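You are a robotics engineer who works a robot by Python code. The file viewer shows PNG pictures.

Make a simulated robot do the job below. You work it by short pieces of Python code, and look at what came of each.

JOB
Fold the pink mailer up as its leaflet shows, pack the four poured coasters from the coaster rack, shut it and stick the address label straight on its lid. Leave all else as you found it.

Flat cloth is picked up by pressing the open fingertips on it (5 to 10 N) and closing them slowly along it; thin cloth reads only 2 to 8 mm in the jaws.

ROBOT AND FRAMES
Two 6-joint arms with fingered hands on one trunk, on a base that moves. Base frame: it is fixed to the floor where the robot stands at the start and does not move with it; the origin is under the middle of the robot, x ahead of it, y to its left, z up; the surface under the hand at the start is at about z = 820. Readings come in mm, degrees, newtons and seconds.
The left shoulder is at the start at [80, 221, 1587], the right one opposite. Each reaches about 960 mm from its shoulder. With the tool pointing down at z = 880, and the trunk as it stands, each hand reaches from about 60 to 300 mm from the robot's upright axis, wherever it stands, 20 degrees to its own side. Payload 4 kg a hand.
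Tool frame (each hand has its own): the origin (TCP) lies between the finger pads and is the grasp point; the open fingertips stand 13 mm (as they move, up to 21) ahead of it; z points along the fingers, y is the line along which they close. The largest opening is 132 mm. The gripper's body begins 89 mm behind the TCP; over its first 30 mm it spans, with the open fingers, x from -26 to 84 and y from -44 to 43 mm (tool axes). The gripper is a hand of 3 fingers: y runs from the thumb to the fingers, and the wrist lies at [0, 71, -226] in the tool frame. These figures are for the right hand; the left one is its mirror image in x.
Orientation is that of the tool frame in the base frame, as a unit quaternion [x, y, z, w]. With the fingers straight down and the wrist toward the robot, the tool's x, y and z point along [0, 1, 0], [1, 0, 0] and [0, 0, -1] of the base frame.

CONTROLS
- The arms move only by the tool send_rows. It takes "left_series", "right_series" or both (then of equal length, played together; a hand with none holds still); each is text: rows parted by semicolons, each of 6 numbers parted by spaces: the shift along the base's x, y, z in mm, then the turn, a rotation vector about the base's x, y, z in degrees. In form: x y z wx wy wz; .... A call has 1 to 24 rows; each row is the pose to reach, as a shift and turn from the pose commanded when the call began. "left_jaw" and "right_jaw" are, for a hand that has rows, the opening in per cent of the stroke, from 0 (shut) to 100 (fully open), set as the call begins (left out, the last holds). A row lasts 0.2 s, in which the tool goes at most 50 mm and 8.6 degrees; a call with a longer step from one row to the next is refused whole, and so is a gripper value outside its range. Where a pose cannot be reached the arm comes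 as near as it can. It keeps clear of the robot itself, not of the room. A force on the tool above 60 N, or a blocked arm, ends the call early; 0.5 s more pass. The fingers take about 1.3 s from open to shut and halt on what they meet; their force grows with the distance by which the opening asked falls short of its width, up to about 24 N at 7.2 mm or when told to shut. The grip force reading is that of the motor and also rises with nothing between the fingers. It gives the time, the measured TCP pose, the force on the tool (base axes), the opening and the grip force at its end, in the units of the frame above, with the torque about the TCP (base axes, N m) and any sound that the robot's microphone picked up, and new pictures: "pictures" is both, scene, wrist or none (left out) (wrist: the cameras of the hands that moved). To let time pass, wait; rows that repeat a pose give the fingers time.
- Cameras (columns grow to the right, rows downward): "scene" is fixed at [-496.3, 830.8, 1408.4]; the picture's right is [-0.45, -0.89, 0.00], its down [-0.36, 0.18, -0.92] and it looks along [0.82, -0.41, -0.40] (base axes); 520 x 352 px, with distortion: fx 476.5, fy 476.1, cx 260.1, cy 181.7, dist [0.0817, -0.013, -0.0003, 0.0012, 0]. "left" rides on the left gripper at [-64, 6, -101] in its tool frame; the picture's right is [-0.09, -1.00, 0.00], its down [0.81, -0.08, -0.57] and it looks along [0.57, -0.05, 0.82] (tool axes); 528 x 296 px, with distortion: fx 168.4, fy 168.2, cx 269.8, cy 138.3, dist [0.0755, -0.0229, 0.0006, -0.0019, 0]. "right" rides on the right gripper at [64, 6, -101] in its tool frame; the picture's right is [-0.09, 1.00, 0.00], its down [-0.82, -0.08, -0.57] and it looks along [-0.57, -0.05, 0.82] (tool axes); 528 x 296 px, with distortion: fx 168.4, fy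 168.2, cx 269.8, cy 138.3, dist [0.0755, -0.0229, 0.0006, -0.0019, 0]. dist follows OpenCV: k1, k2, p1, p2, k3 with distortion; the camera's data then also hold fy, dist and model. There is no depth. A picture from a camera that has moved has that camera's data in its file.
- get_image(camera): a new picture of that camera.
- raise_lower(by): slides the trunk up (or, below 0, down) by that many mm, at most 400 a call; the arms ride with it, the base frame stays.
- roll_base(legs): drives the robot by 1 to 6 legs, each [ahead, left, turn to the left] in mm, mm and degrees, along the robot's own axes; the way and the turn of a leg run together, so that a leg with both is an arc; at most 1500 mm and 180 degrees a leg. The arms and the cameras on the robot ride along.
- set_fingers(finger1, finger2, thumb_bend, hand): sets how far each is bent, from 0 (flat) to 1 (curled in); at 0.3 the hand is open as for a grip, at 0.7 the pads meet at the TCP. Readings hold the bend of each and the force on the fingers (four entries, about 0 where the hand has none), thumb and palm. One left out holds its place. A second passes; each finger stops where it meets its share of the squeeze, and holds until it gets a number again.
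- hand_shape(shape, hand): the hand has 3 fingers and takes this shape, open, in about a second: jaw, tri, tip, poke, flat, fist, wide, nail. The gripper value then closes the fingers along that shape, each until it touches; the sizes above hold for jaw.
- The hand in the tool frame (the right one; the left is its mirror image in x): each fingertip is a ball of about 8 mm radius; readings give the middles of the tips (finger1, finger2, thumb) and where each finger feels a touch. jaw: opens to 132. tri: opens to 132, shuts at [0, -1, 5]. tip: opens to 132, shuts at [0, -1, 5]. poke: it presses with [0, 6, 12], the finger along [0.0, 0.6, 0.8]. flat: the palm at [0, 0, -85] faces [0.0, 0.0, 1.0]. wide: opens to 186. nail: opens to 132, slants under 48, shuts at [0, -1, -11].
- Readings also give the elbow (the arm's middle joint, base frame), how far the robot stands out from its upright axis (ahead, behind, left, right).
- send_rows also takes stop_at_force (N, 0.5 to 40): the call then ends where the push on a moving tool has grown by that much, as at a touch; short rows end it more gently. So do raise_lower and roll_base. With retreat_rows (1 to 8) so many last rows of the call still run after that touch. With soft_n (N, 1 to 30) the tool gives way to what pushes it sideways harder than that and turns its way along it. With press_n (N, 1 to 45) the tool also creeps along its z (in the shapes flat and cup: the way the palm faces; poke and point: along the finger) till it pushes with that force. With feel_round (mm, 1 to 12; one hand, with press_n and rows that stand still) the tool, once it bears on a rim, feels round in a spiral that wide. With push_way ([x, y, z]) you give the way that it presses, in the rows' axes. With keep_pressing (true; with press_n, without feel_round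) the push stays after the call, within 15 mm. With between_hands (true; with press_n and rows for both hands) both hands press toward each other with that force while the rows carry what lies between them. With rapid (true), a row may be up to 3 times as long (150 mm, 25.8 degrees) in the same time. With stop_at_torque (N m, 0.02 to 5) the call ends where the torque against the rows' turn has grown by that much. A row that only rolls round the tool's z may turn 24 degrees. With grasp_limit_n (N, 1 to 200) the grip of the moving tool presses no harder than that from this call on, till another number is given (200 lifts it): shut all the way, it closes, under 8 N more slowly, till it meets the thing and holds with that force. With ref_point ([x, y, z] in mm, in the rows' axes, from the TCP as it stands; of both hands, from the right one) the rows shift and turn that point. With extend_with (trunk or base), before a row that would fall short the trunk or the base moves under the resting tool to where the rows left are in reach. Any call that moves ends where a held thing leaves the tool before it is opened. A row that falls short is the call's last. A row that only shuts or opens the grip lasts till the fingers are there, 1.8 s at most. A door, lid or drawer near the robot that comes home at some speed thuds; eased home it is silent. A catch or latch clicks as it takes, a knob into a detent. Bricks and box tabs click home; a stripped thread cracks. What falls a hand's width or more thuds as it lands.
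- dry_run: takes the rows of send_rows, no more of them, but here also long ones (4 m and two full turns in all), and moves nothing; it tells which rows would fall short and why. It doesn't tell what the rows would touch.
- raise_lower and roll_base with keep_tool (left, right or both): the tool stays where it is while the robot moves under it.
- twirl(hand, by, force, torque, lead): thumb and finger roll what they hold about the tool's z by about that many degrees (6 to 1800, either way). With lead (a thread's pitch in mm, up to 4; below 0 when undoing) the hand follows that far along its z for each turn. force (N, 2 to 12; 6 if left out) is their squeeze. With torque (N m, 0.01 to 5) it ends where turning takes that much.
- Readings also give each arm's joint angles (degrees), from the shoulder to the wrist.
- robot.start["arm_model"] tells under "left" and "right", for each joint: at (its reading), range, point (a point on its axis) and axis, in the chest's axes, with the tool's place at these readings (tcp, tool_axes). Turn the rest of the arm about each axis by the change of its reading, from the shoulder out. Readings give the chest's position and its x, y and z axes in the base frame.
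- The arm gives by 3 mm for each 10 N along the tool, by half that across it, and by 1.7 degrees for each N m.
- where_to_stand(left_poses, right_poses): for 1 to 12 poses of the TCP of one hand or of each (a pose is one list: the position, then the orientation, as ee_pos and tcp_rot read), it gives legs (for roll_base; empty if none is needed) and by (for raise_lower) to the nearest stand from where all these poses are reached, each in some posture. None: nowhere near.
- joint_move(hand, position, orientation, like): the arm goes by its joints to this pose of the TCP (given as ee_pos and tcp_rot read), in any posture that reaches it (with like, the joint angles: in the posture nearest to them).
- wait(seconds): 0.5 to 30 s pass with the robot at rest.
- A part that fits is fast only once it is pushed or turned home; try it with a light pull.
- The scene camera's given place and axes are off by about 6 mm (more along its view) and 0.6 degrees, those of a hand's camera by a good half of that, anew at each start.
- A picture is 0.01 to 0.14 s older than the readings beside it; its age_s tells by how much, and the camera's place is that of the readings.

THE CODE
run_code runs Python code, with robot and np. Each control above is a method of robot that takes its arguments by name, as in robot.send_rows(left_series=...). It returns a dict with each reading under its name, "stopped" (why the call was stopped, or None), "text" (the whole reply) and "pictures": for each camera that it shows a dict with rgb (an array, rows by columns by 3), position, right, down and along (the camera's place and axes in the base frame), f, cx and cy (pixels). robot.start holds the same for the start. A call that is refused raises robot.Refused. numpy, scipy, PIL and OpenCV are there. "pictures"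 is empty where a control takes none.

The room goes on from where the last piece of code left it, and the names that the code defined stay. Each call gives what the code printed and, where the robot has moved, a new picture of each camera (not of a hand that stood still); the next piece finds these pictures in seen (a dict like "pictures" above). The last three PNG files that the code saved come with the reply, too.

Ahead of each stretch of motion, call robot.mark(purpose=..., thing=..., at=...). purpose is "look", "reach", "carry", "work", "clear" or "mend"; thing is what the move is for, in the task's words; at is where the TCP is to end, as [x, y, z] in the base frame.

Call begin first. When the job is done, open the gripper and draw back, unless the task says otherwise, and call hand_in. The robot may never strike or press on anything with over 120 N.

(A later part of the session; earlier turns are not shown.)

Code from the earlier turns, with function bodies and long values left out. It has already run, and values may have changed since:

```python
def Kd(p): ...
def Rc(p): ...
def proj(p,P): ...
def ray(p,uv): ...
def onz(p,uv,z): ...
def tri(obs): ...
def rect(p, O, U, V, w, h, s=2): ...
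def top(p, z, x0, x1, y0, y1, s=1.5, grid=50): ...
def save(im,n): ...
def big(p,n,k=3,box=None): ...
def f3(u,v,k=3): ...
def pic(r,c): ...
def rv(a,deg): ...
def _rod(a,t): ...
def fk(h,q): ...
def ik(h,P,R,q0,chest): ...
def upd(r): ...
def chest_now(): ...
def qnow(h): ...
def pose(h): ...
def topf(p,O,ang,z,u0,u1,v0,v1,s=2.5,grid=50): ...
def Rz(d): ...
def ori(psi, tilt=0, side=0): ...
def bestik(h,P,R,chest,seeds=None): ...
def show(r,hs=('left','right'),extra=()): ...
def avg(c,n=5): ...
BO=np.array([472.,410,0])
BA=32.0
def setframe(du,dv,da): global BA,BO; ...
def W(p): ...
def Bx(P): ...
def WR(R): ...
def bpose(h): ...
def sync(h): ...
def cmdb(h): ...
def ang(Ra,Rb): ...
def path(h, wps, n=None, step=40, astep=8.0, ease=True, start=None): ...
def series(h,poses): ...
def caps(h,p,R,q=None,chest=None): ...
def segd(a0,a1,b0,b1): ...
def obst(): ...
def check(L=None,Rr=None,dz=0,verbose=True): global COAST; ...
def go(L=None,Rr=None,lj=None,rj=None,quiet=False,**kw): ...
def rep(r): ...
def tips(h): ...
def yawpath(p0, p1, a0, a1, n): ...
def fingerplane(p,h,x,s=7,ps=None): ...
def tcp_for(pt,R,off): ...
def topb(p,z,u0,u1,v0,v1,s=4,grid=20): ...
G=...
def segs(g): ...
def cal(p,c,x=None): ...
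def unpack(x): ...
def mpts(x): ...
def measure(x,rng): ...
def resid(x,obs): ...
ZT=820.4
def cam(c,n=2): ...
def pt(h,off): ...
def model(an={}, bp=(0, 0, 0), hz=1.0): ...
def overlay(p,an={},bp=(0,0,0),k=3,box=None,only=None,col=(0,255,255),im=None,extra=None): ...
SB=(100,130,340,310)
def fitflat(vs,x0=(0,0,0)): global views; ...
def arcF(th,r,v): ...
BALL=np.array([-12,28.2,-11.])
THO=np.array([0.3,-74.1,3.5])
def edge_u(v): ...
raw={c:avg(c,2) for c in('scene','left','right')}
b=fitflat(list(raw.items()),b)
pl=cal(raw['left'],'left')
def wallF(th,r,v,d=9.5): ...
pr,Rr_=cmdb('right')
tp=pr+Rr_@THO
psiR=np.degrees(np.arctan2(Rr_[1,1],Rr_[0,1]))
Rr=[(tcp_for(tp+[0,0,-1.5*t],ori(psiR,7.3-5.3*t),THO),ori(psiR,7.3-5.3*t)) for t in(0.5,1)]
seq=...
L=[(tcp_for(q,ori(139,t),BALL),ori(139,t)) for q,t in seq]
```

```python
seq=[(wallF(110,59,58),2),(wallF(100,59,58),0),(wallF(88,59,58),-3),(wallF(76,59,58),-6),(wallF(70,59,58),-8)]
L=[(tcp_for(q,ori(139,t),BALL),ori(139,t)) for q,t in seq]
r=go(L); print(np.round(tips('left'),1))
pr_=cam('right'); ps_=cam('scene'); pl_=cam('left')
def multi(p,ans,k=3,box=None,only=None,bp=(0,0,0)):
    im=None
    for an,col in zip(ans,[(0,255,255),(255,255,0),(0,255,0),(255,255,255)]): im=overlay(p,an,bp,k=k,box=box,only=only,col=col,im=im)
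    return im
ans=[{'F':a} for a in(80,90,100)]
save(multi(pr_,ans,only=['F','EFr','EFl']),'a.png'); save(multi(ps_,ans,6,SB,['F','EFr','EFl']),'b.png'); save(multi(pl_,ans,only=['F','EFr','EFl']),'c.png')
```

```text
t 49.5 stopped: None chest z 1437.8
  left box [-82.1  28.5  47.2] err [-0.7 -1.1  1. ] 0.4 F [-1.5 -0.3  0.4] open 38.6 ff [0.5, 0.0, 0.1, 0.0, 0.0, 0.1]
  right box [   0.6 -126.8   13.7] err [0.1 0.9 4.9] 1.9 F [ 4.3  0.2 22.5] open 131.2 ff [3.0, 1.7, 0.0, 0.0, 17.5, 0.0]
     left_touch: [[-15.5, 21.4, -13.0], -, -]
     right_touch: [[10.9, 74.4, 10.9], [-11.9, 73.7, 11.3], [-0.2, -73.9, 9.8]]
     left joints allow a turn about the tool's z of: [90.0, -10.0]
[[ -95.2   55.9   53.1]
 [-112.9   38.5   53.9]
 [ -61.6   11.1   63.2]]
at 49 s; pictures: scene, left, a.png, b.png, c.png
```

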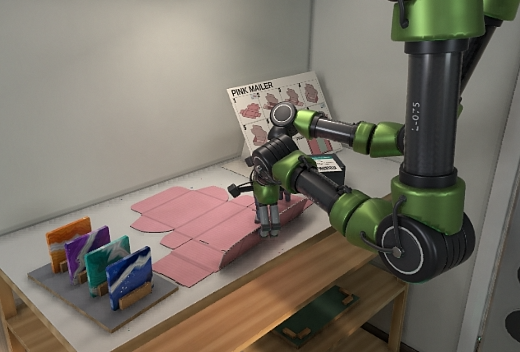

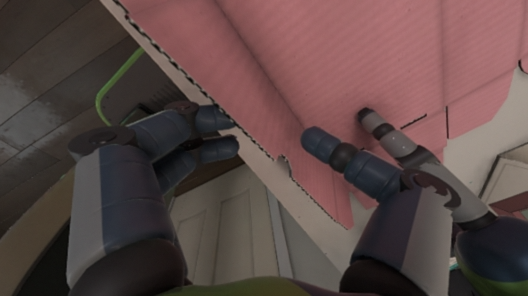

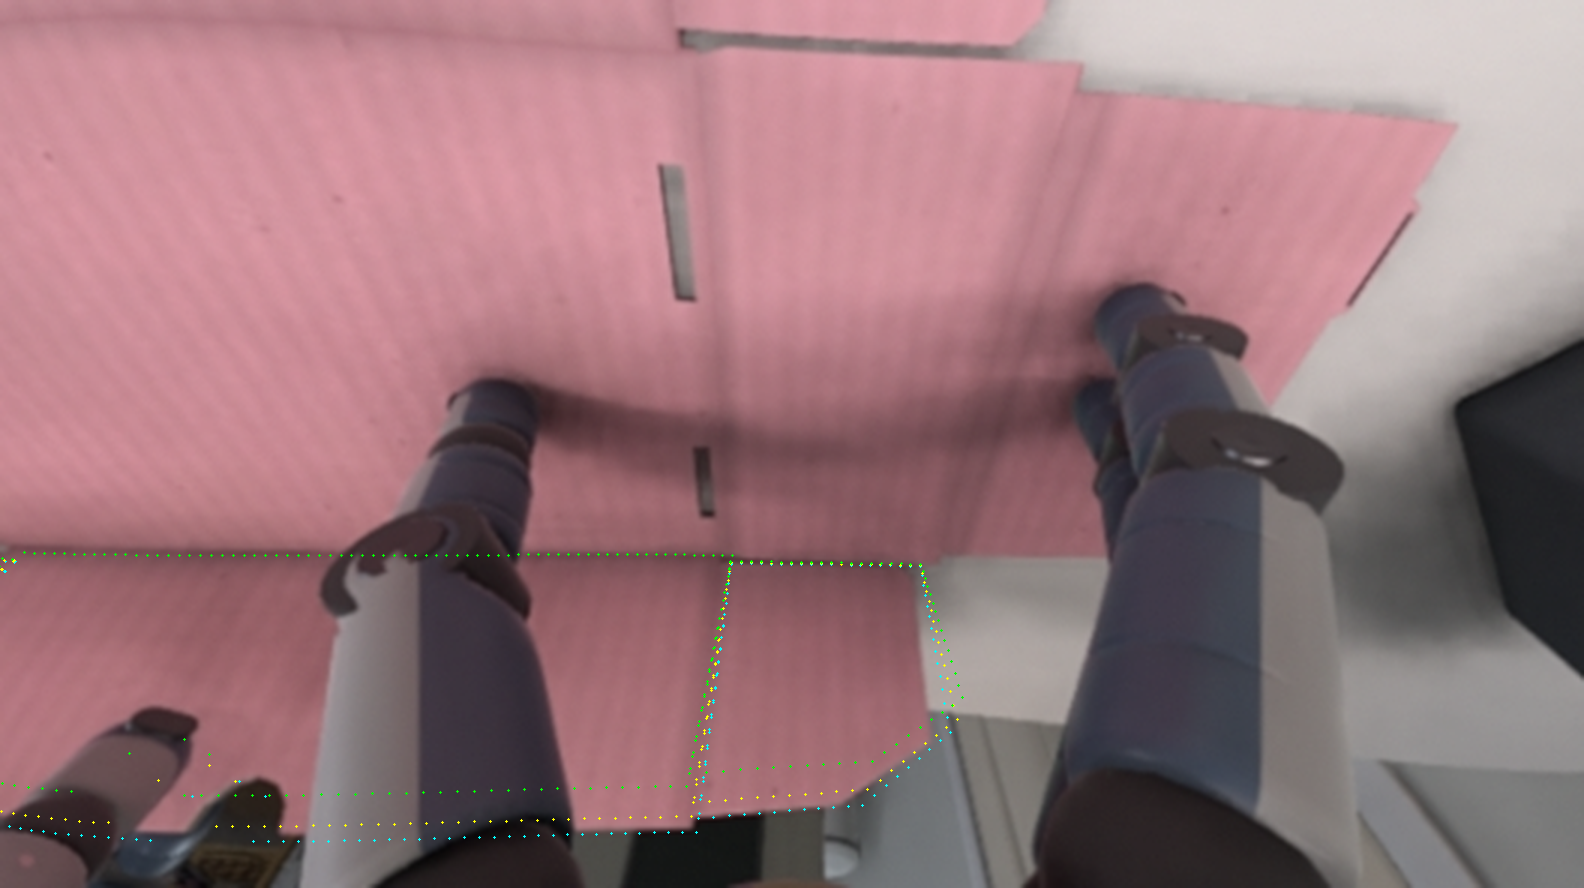

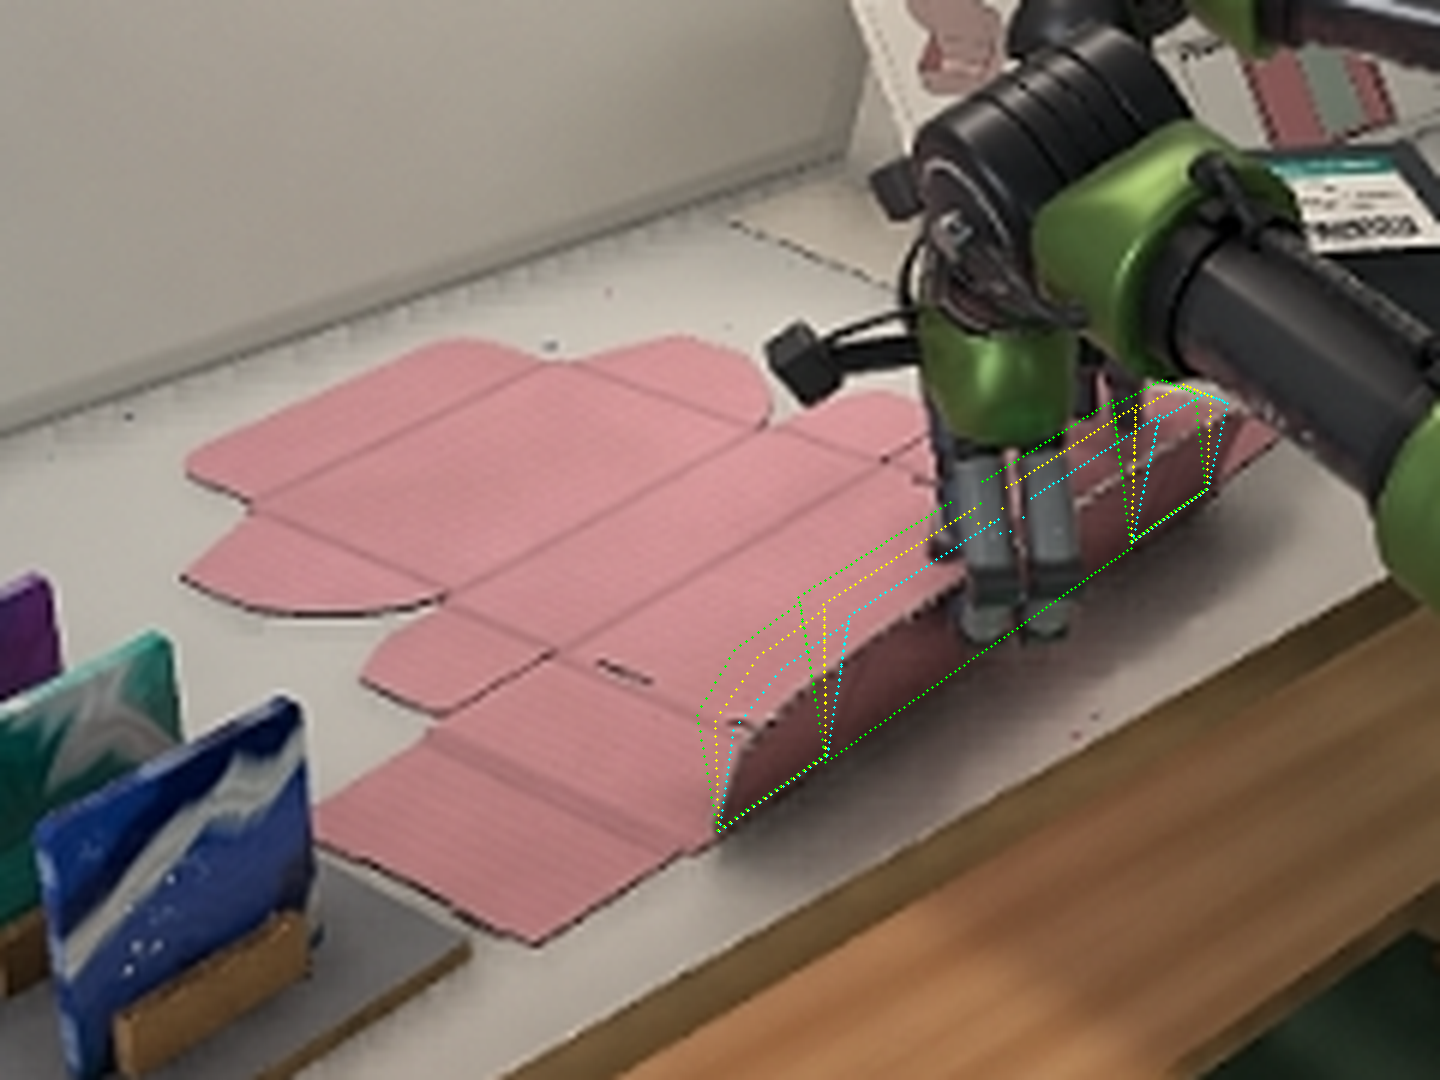

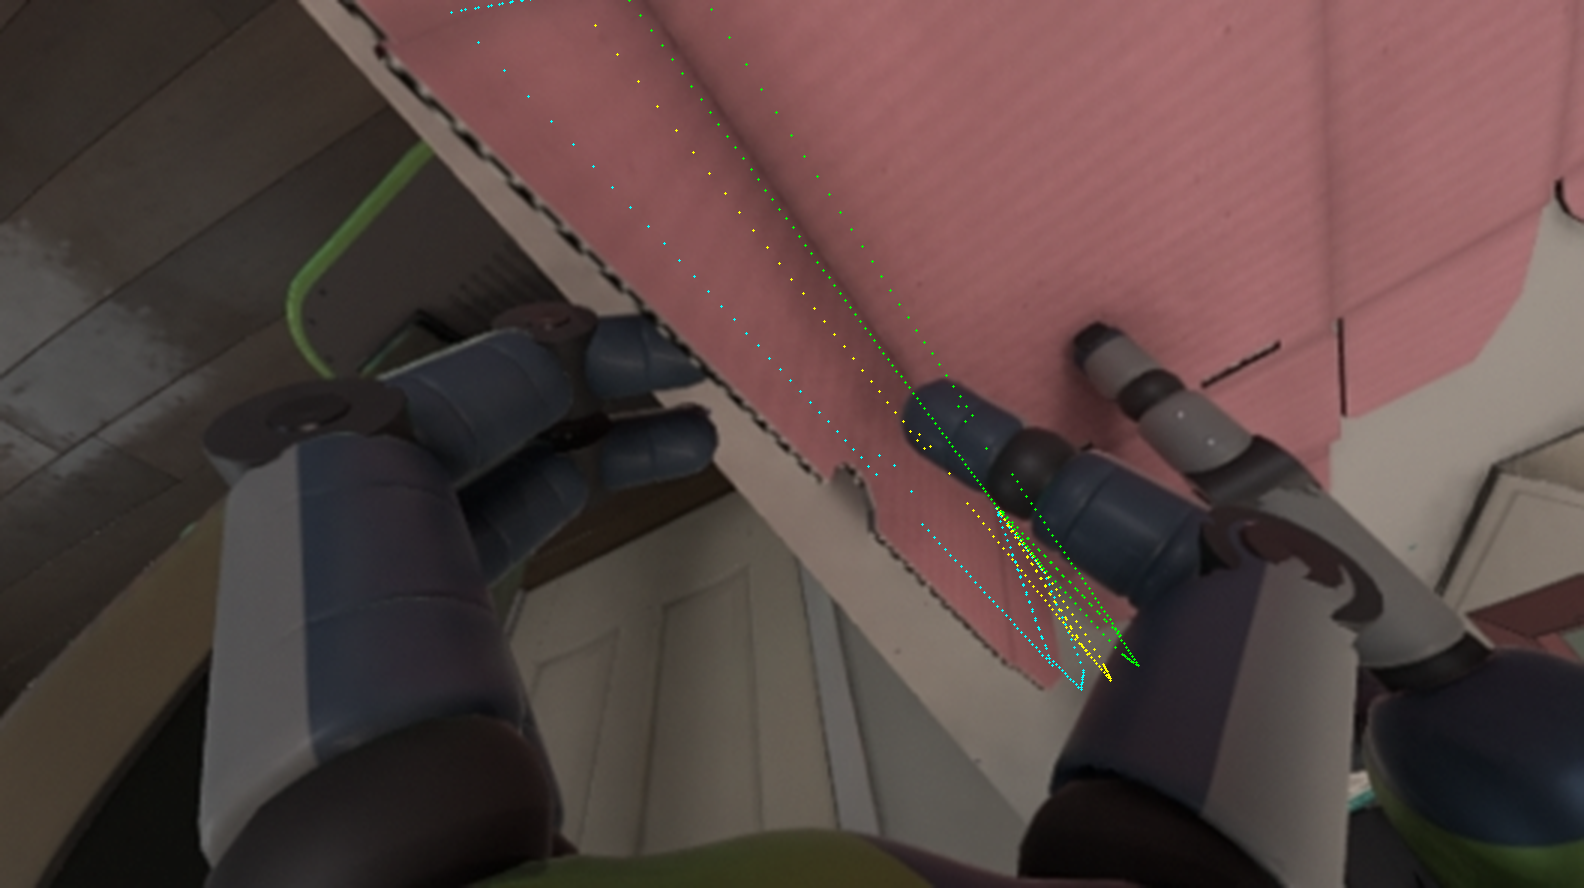

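```python
pr,Rr_=cmdb('right'); tp=pr+Rr_@THO; print(tp)
RT=ori(-88,2)
Rr=[(tcp_for(q,R_,THO),R_) for q,R_ in[((-8,-54,16),ori(-84,2)),((12,-56,22),ori(-86,2)),((34,-58,17),RT),((38,-58,9),RT),((38,-58,3),RT)]]
pl0=cmdb('left')
seq=[(wallF(70,59,60),-8),(wallF(72,59,64),-8),(wallF(72,59,66),-8),(wallF(72,59,66),-8),(wallF(76,59,66),-7),(wallF(90,59,66),-4),(wallF(104,58,66),0),(wallF(118,57,66),3),(wallF(130,56,66),4),(wallF(141,56,66),4),(wallF(149,56,66),4),(wallF(152,56,66),4),(wallF(152,56,66),4)]
L=[(tcp_for(q,ori(139,t),BALL),ori(139,t)) for q,t in seq]
res=check(L,Rr)
r=go(L,Rr); print(np.round(tips('left'),1),np.round(tips('right'),1))
pr_=cam('right'); ps_=cam('scene'); pl_=cam('left')
ans=[{'F':a} for a in(145,155)]
save(multi(pr_,ans,only=['F','EFr','EFl','base']),'a.png'); save(multi(ps_,ans,6,SB,['F','EFr','EFl','base','L']),'b.png'); save(multi(pl_,ans,only=['F','EFr','EFl','base']),'c.png')
```

```text
[ -9.08150854 -54.38877618   2.7       ]
{'left margin': (17.8, (7, 7)), 'right margin': (22.1, (0, 6))}
  end q {'left': [-17.0, 3.0, 95.0, 16.0, -65.0, 152.0], 'right': [-6.0, 14.0, 78.0, 38.0, -88.0, 96.0]}
t 52.7 stopped: None chest z 1437.2
  left box [-10.8  36.7  27.9] err [-1.9 -2.3  5.2] 0.8 F [-9.5 -2.7 12.9] open 40.9 ff [16.2, 0.0, 0.0, 0.1, 0.0, 0.0]
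  right box [  37.6 -132.2   11.9] err [-2.7 -0.3  2.8] 1.1 F [ 0.4 -1.  20.1] open 132.0 ff [3.2, 2.9, 0.0, 0.0, 13.7, 0.1]
     left_touch: [[-15.8, 25.4, -4.1], -, -]
     right_touch: [[12.2, 74.9, 11.3], [-12.2, 74.7, 10.9], [0.0, -84.9, 8.2]]
     left joints allow a turn about the tool's z of: [90.0, -10.0]
     right joints allow a turn about the tool's z of: [70.0, -50.0]
[[-26.1  64.3  41.5]
 [-40.   44.9  40.9]
 [ 12.   17.7  37.6]] [[  51.6 -206.8    7.9]
 [  27.7 -207.     7.7]
 [  34.4  -55.5    7.4]]
at 53 s; pictures: scene, right, left, a.png, b.png, c.png
```

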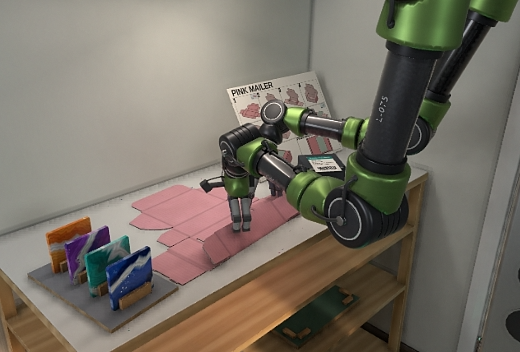

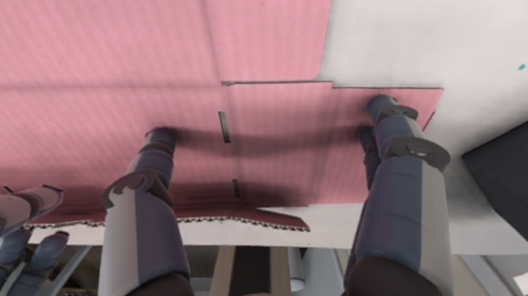

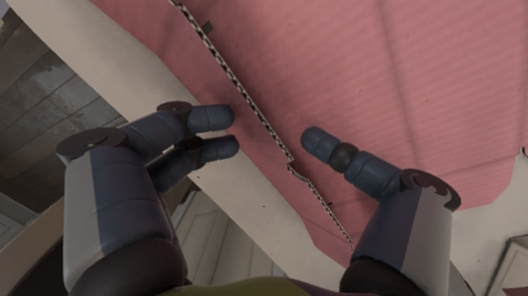

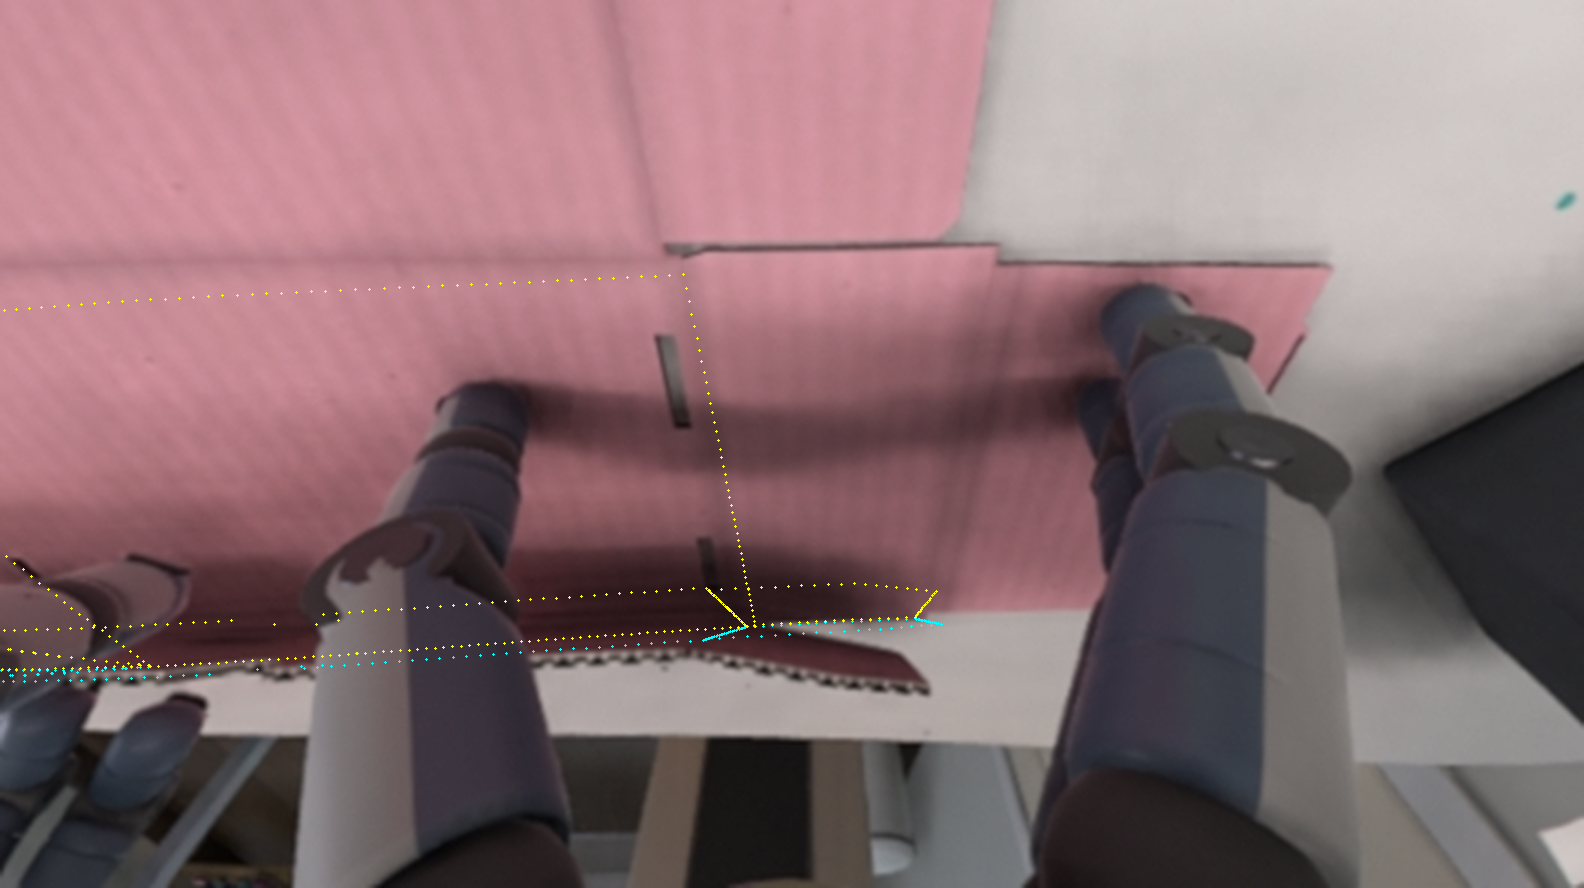

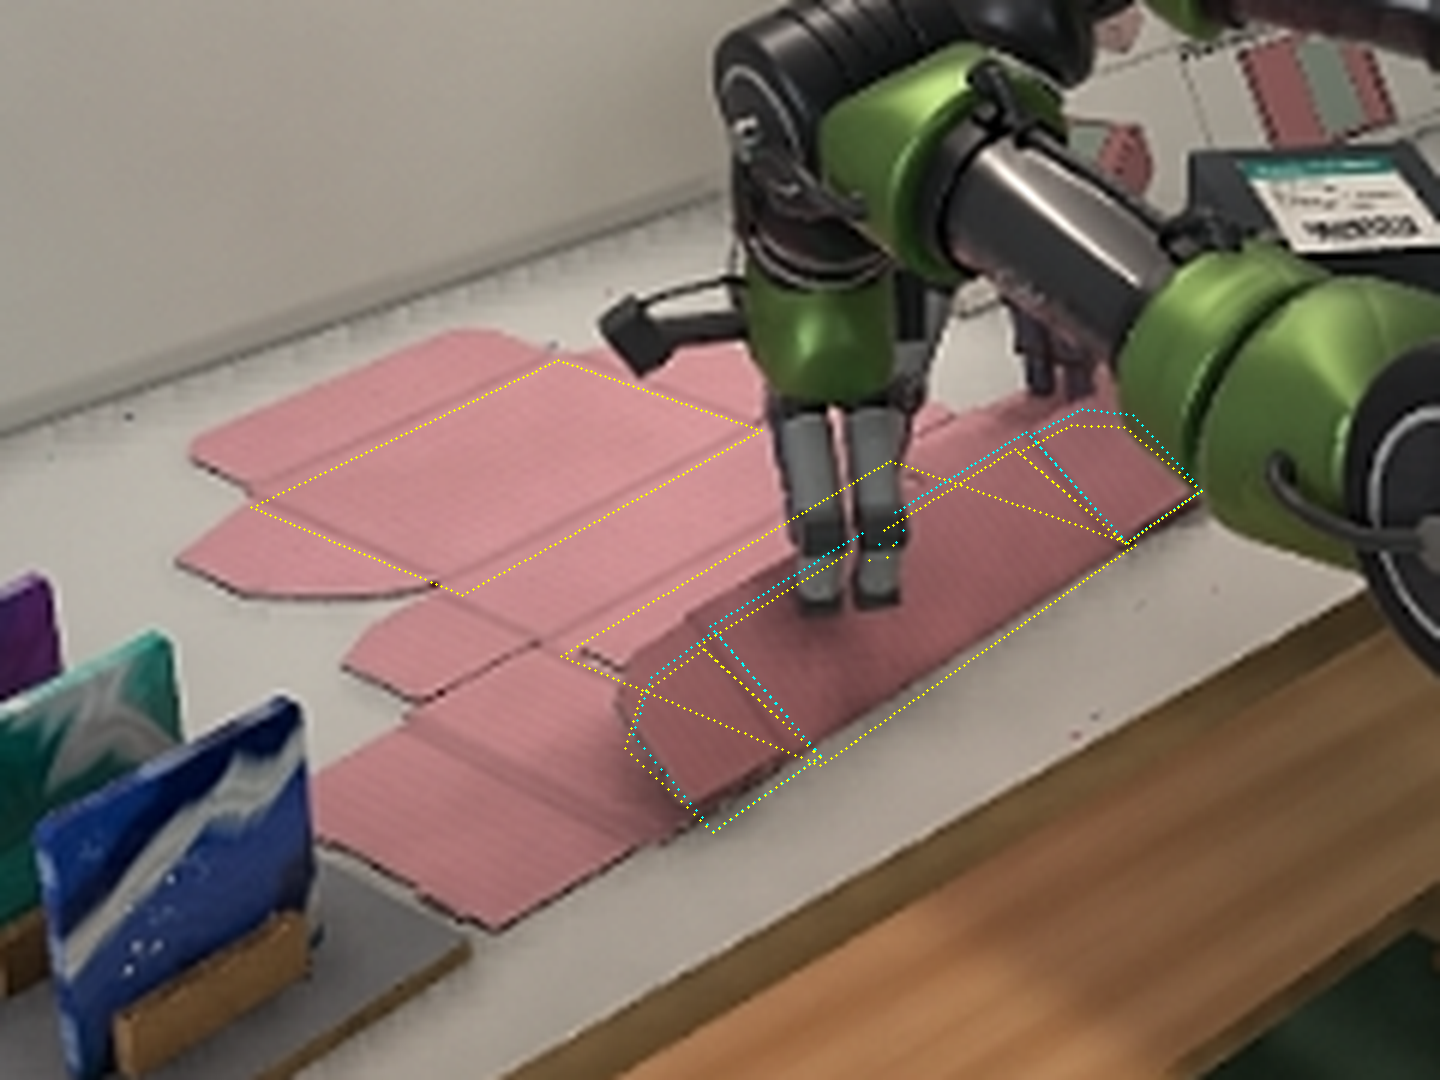

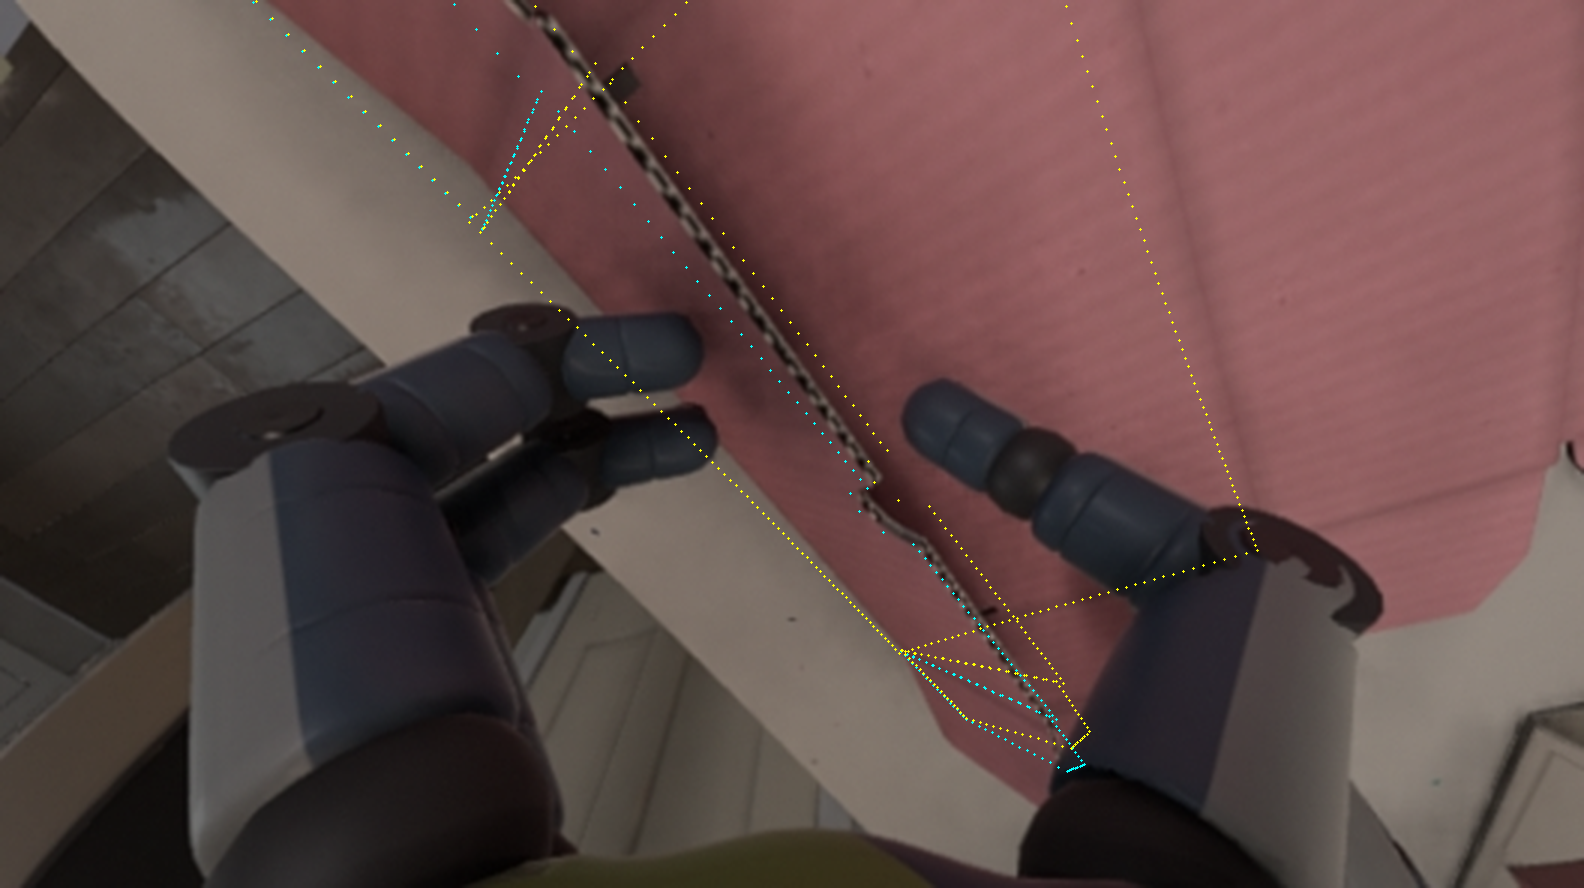

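```python
seq=[(wallF(140,56,66),4),(wallF(125,57,66),3),(wallF(108,58,66),0),(wallF(92,59,66),-3),(wallF(78,59,66),-6),(wallF(68,59,66),-8)]
L=[(tcp_for(q+[4,0,0],ori(139,t),BALL),ori(139,t)) for q,t in seq]
r=go(L); print(np.round(tips('left'),1))
raw={c:avg(c,2) for c in('scene','left','right')}
b=fitflat([('scene',raw['scene'])],(5,-1,-2)); b=fitflat(list(raw.items()),b); setframe(*b)
pr_,ps_,pl_=[cal(raw[c],c) for c in('right','scene','left')]
ans=[{'F':a} for a in(70,80,90)]
save(multi(ps_,ans,6,SB),'b.png'); save(multi(pl_,ans,only=['F','EFr','EFl','base']),'c.png')
```

```text
t 55.3 stopped: None chest z 1436.1
  left box [-79.9  37.7  43.1] err [-0.7  0.  -2.1] 0.7 F [-0.   1.3  0.6] open 39.8 ff [0.0, 0.0, 0.1, 0.0, 0.1, 0.0]
  right box [  37.5 -130.1   12.6] err [-2.8  1.8  3.5] 1.1 F [-2.6  1.5 21. ] open 131.9 ff [3.4, 3.2, 0.1, 0.1, 15.5, 0.1]
     right_touch: [[11.4, 73.2, 10.8], [-11.7, 74.5, 10.8], [0.0, -84.2, 9.0]]
     left joints allow a turn about the tool's z of: [90.0, -10.0]
[[ -94.5   65.5   48.9]
 [-110.7   47.5   49.7]
 [ -59.4   20.4   59.2]]
fit [ 7.78  2.45 -2.32] 194 0.18
fit [ 7.78  2.02 -2.4 ] 324 0.29
at 55 s; pictures: scene, left, b.png, c.png
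```

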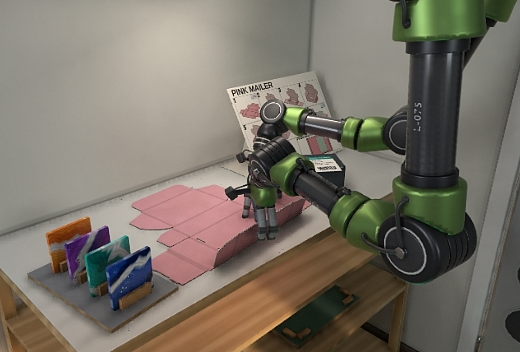

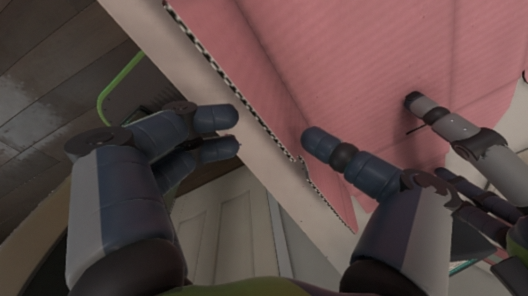

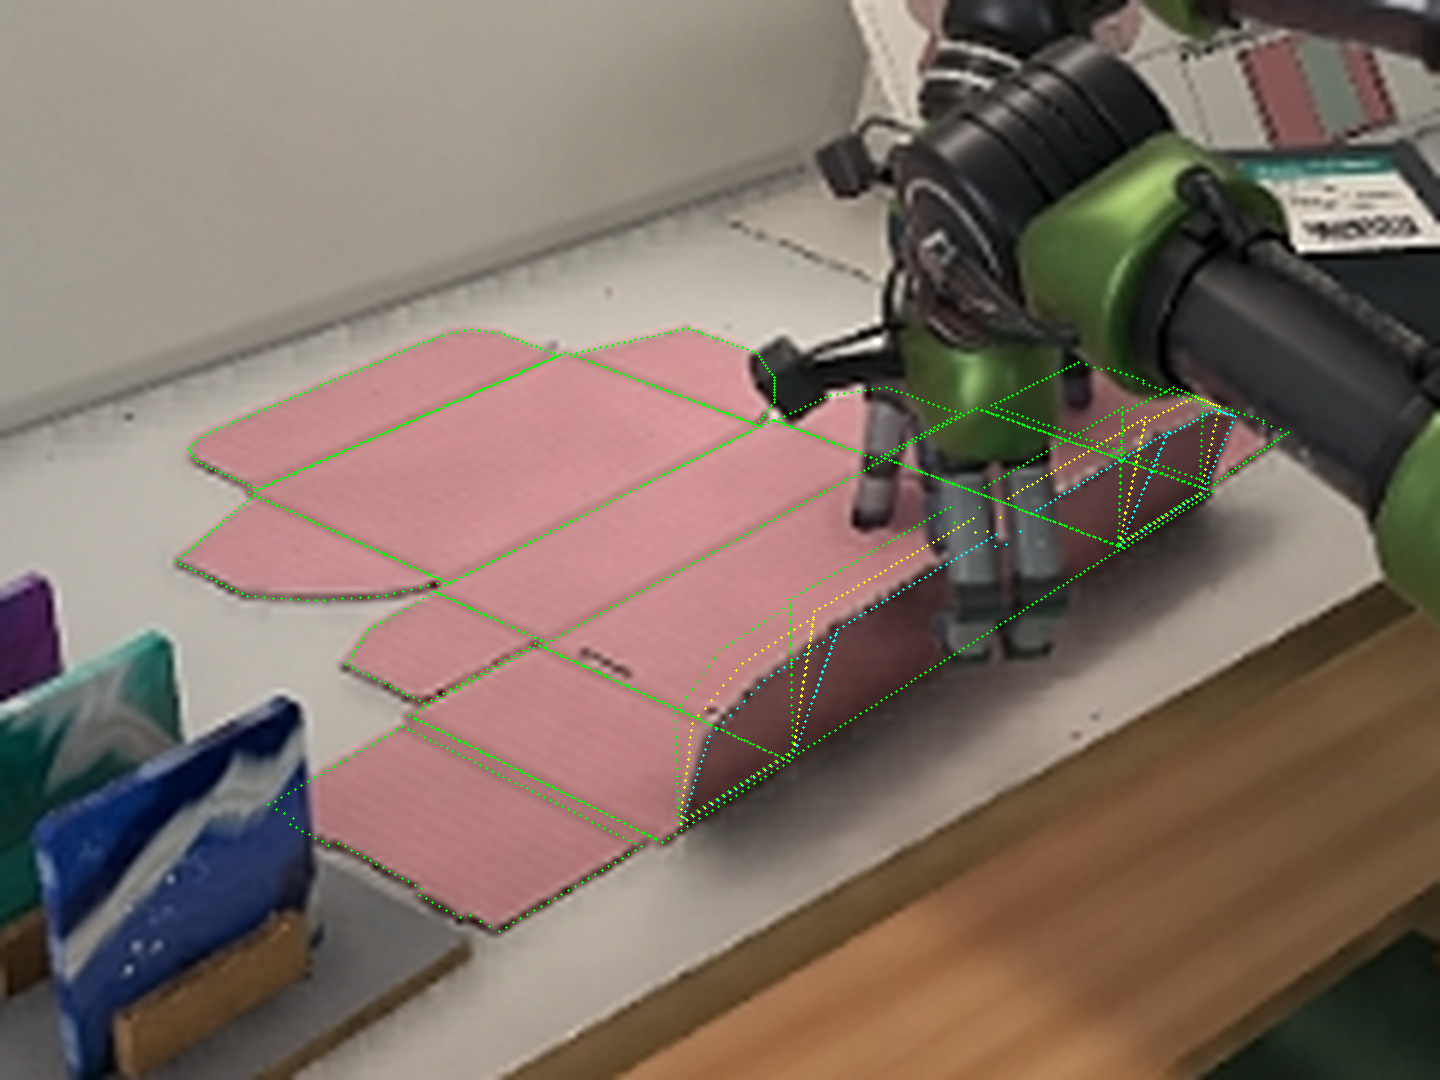

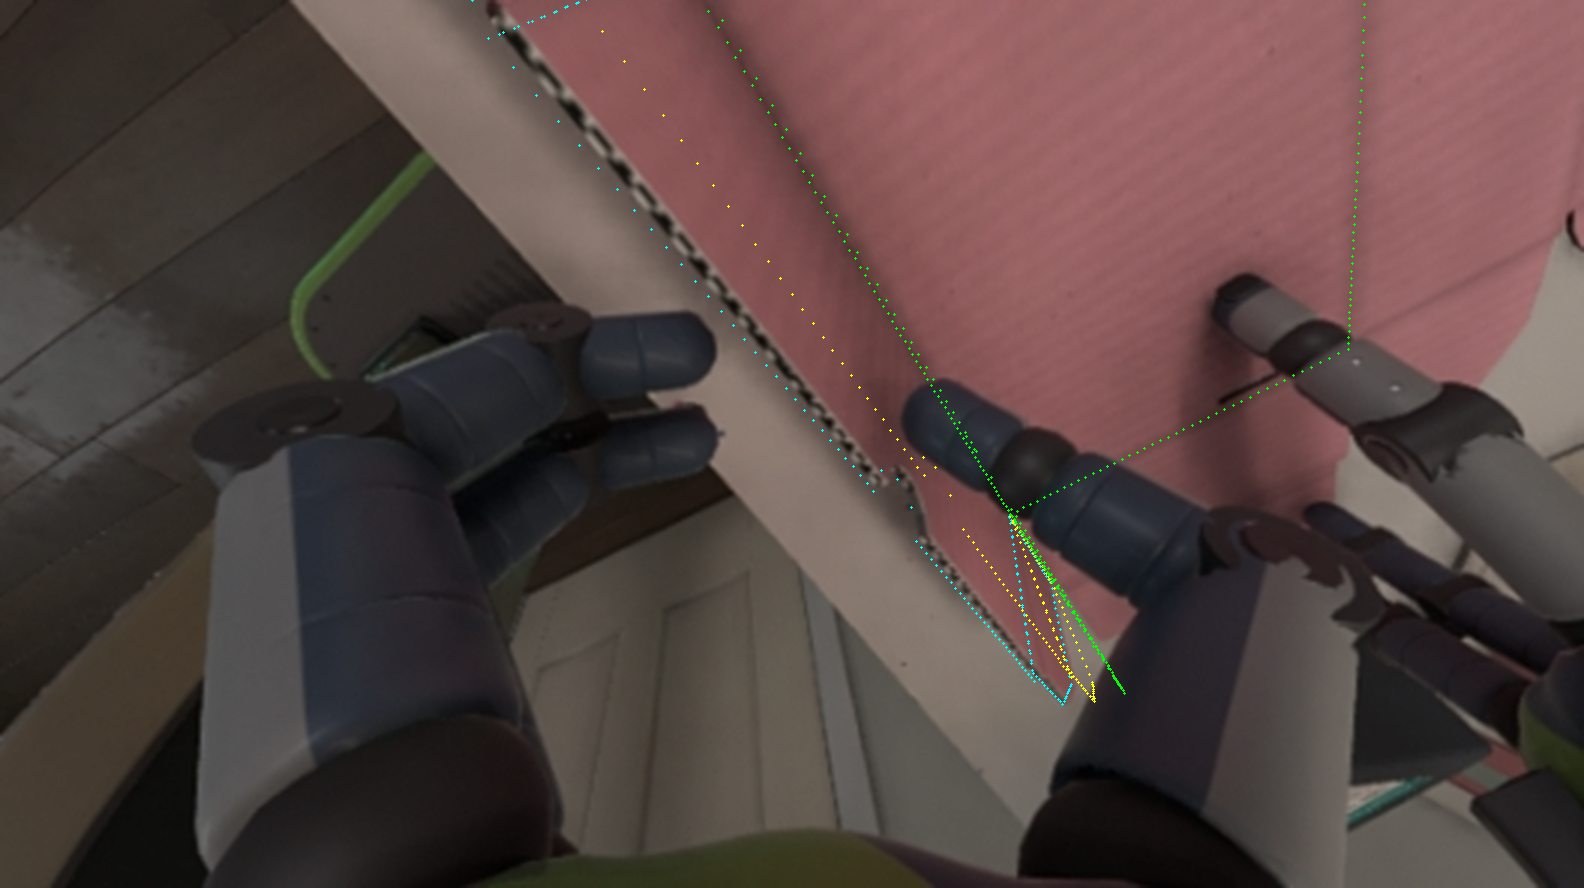

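```python
sync('left')
seq=[(wallF(76,59,62),-7),(wallF(92,59,62),-3),(wallF(108,58,62),0),(wallF(122,58,62),3),(wallF(132,58,62,10.5),4),(wallF(132,58,62,10.5),4)]
L=[(tcp_for(q,ori(139,t),BALL),ori(139,t)) for q,t in seq]
r=go(L); print(np.round(tips('left'),1))
for i in range(3):
    r=upd(robot.wait(seconds=4)); print(r['clock'],np.round(np.array(r['left_force'])@Rz(BA),2),r['left_finger forces'],np.round(tips('left')[0],1))
save(multi(cam('left'),[{'F':a} for a in(125,135)],only=['F','EFr','EFl','base']),'c.png')
```

```text
t 57.0 stopped: None chest z 1436.1
  left box [-22.8  34.2  39.3] err [ 0.  -0.8  1.1] 0.3 F [-1.6  0.2  0.2] open 40.0 ff [2.2, 0.0, 0.0, 0.1, 0.1, 0.0]
  right box [  35.3 -130.4   12.9] err [-2.8  2.   3.8] 1.2 F [-2.8  2.3 22.4] open 131.9 ff [4.2, 2.5, 0.0, 0.1, 15.5, 0.1]
     left_touch: [[-16.4, 24.1, -1.8], -, -]
     right_touch: [[12.1, 73.2, 12.4], [-12.2, 73.8, 12.8], [0.1, -83.5, 9.8]]
     left joints allow a turn about the tool's z of: [80.0, -10.0]
[[-35.8  60.8  51.4]
 [-51.9  42.7  52.4]
 [ -0.2  15.   49. ]]
61.0 [-1.5  -0.64  2.5 ] [2.7, 0.0, 0.0, 0.1, 0.0, 0.0] [-34.3  60.3  51.9]
65.0 [-2.23 -0.09  2.4 ] [2.5, 0.0, 0.0, 0.0, 0.0, 0.1] [-35.5  61.7  52. ]
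69.0 [-1.94  0.32  1.7 ] [2.4, 0.0, 0.0, 0.0, 0.0, 0.0] [-35.5  61.7  52. ]
at 69 s; pictures: scene, left, c.png
```

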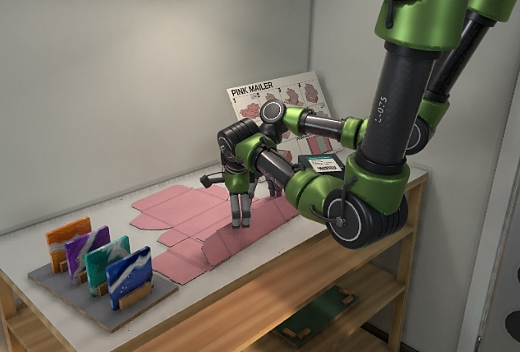

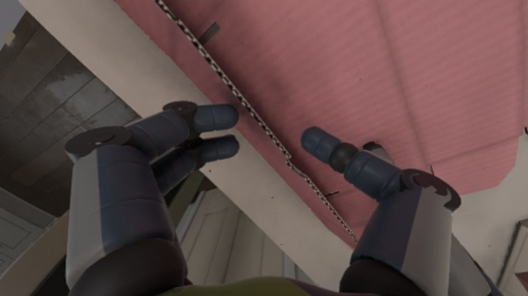

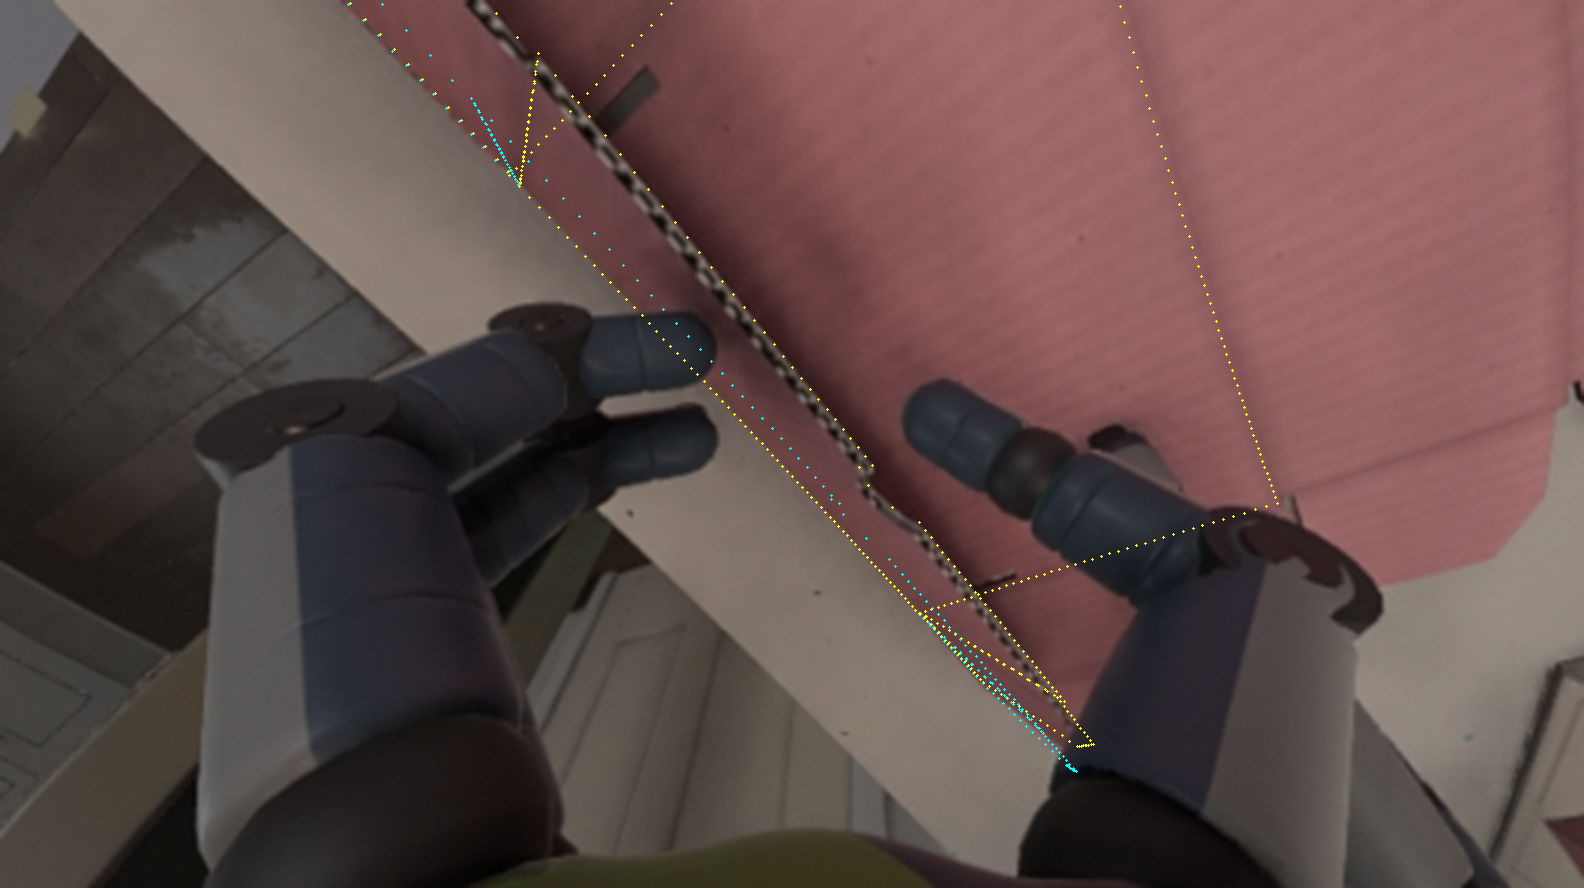

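```python
seq=[(wallF(122,58,62),3),(wallF(106,58,62),0),(wallF(90,59,62),-3),(wallF(77,59,62),-6),(wallF(68,59,62),-8)]
L=[(tcp_for(q,ori(139,t),BALL),ori(139,t)) for q,t in seq]
r=go(L); print(np.round(tips('left'),1))
save(multi(cam('left'),[{'F':a} for a in(70,80,90)],only=['F','EFr','EFl','base']),'c.png')
```

```text
t 70.6 stopped: None chest z 1436.1
  left box [-80.9  33.8  47.2] err [2.3 0.1 2. ] 0.3 F [-0.2 -0.5  0.7] open 39.6 ff [0.0, 0.1, 0.0, 0.0, 0.1, 0.0]
  right box [  35.3 -131.3   13. ] err [-2.8  1.1  3.9] 1.4 F [-1.3  2.3 22.6] open 131.0 ff [4.0, 1.9, 0.0, 0.0, 15.7, 0.0]
     right_touch: [[12.2, 74.4, 10.9], [-13.5, 73.1, 11.2], [-0.5, -82.5, 9.7]]
     left joints allow a turn about the tool's z of: [90.0, -10.0]
[[ -94.1   61.3   54.6]
 [-111.6   43.8   54.3]
 [ -60.3   16.2   62.9]]
at 71 s; pictures: scene, left, c.png
```

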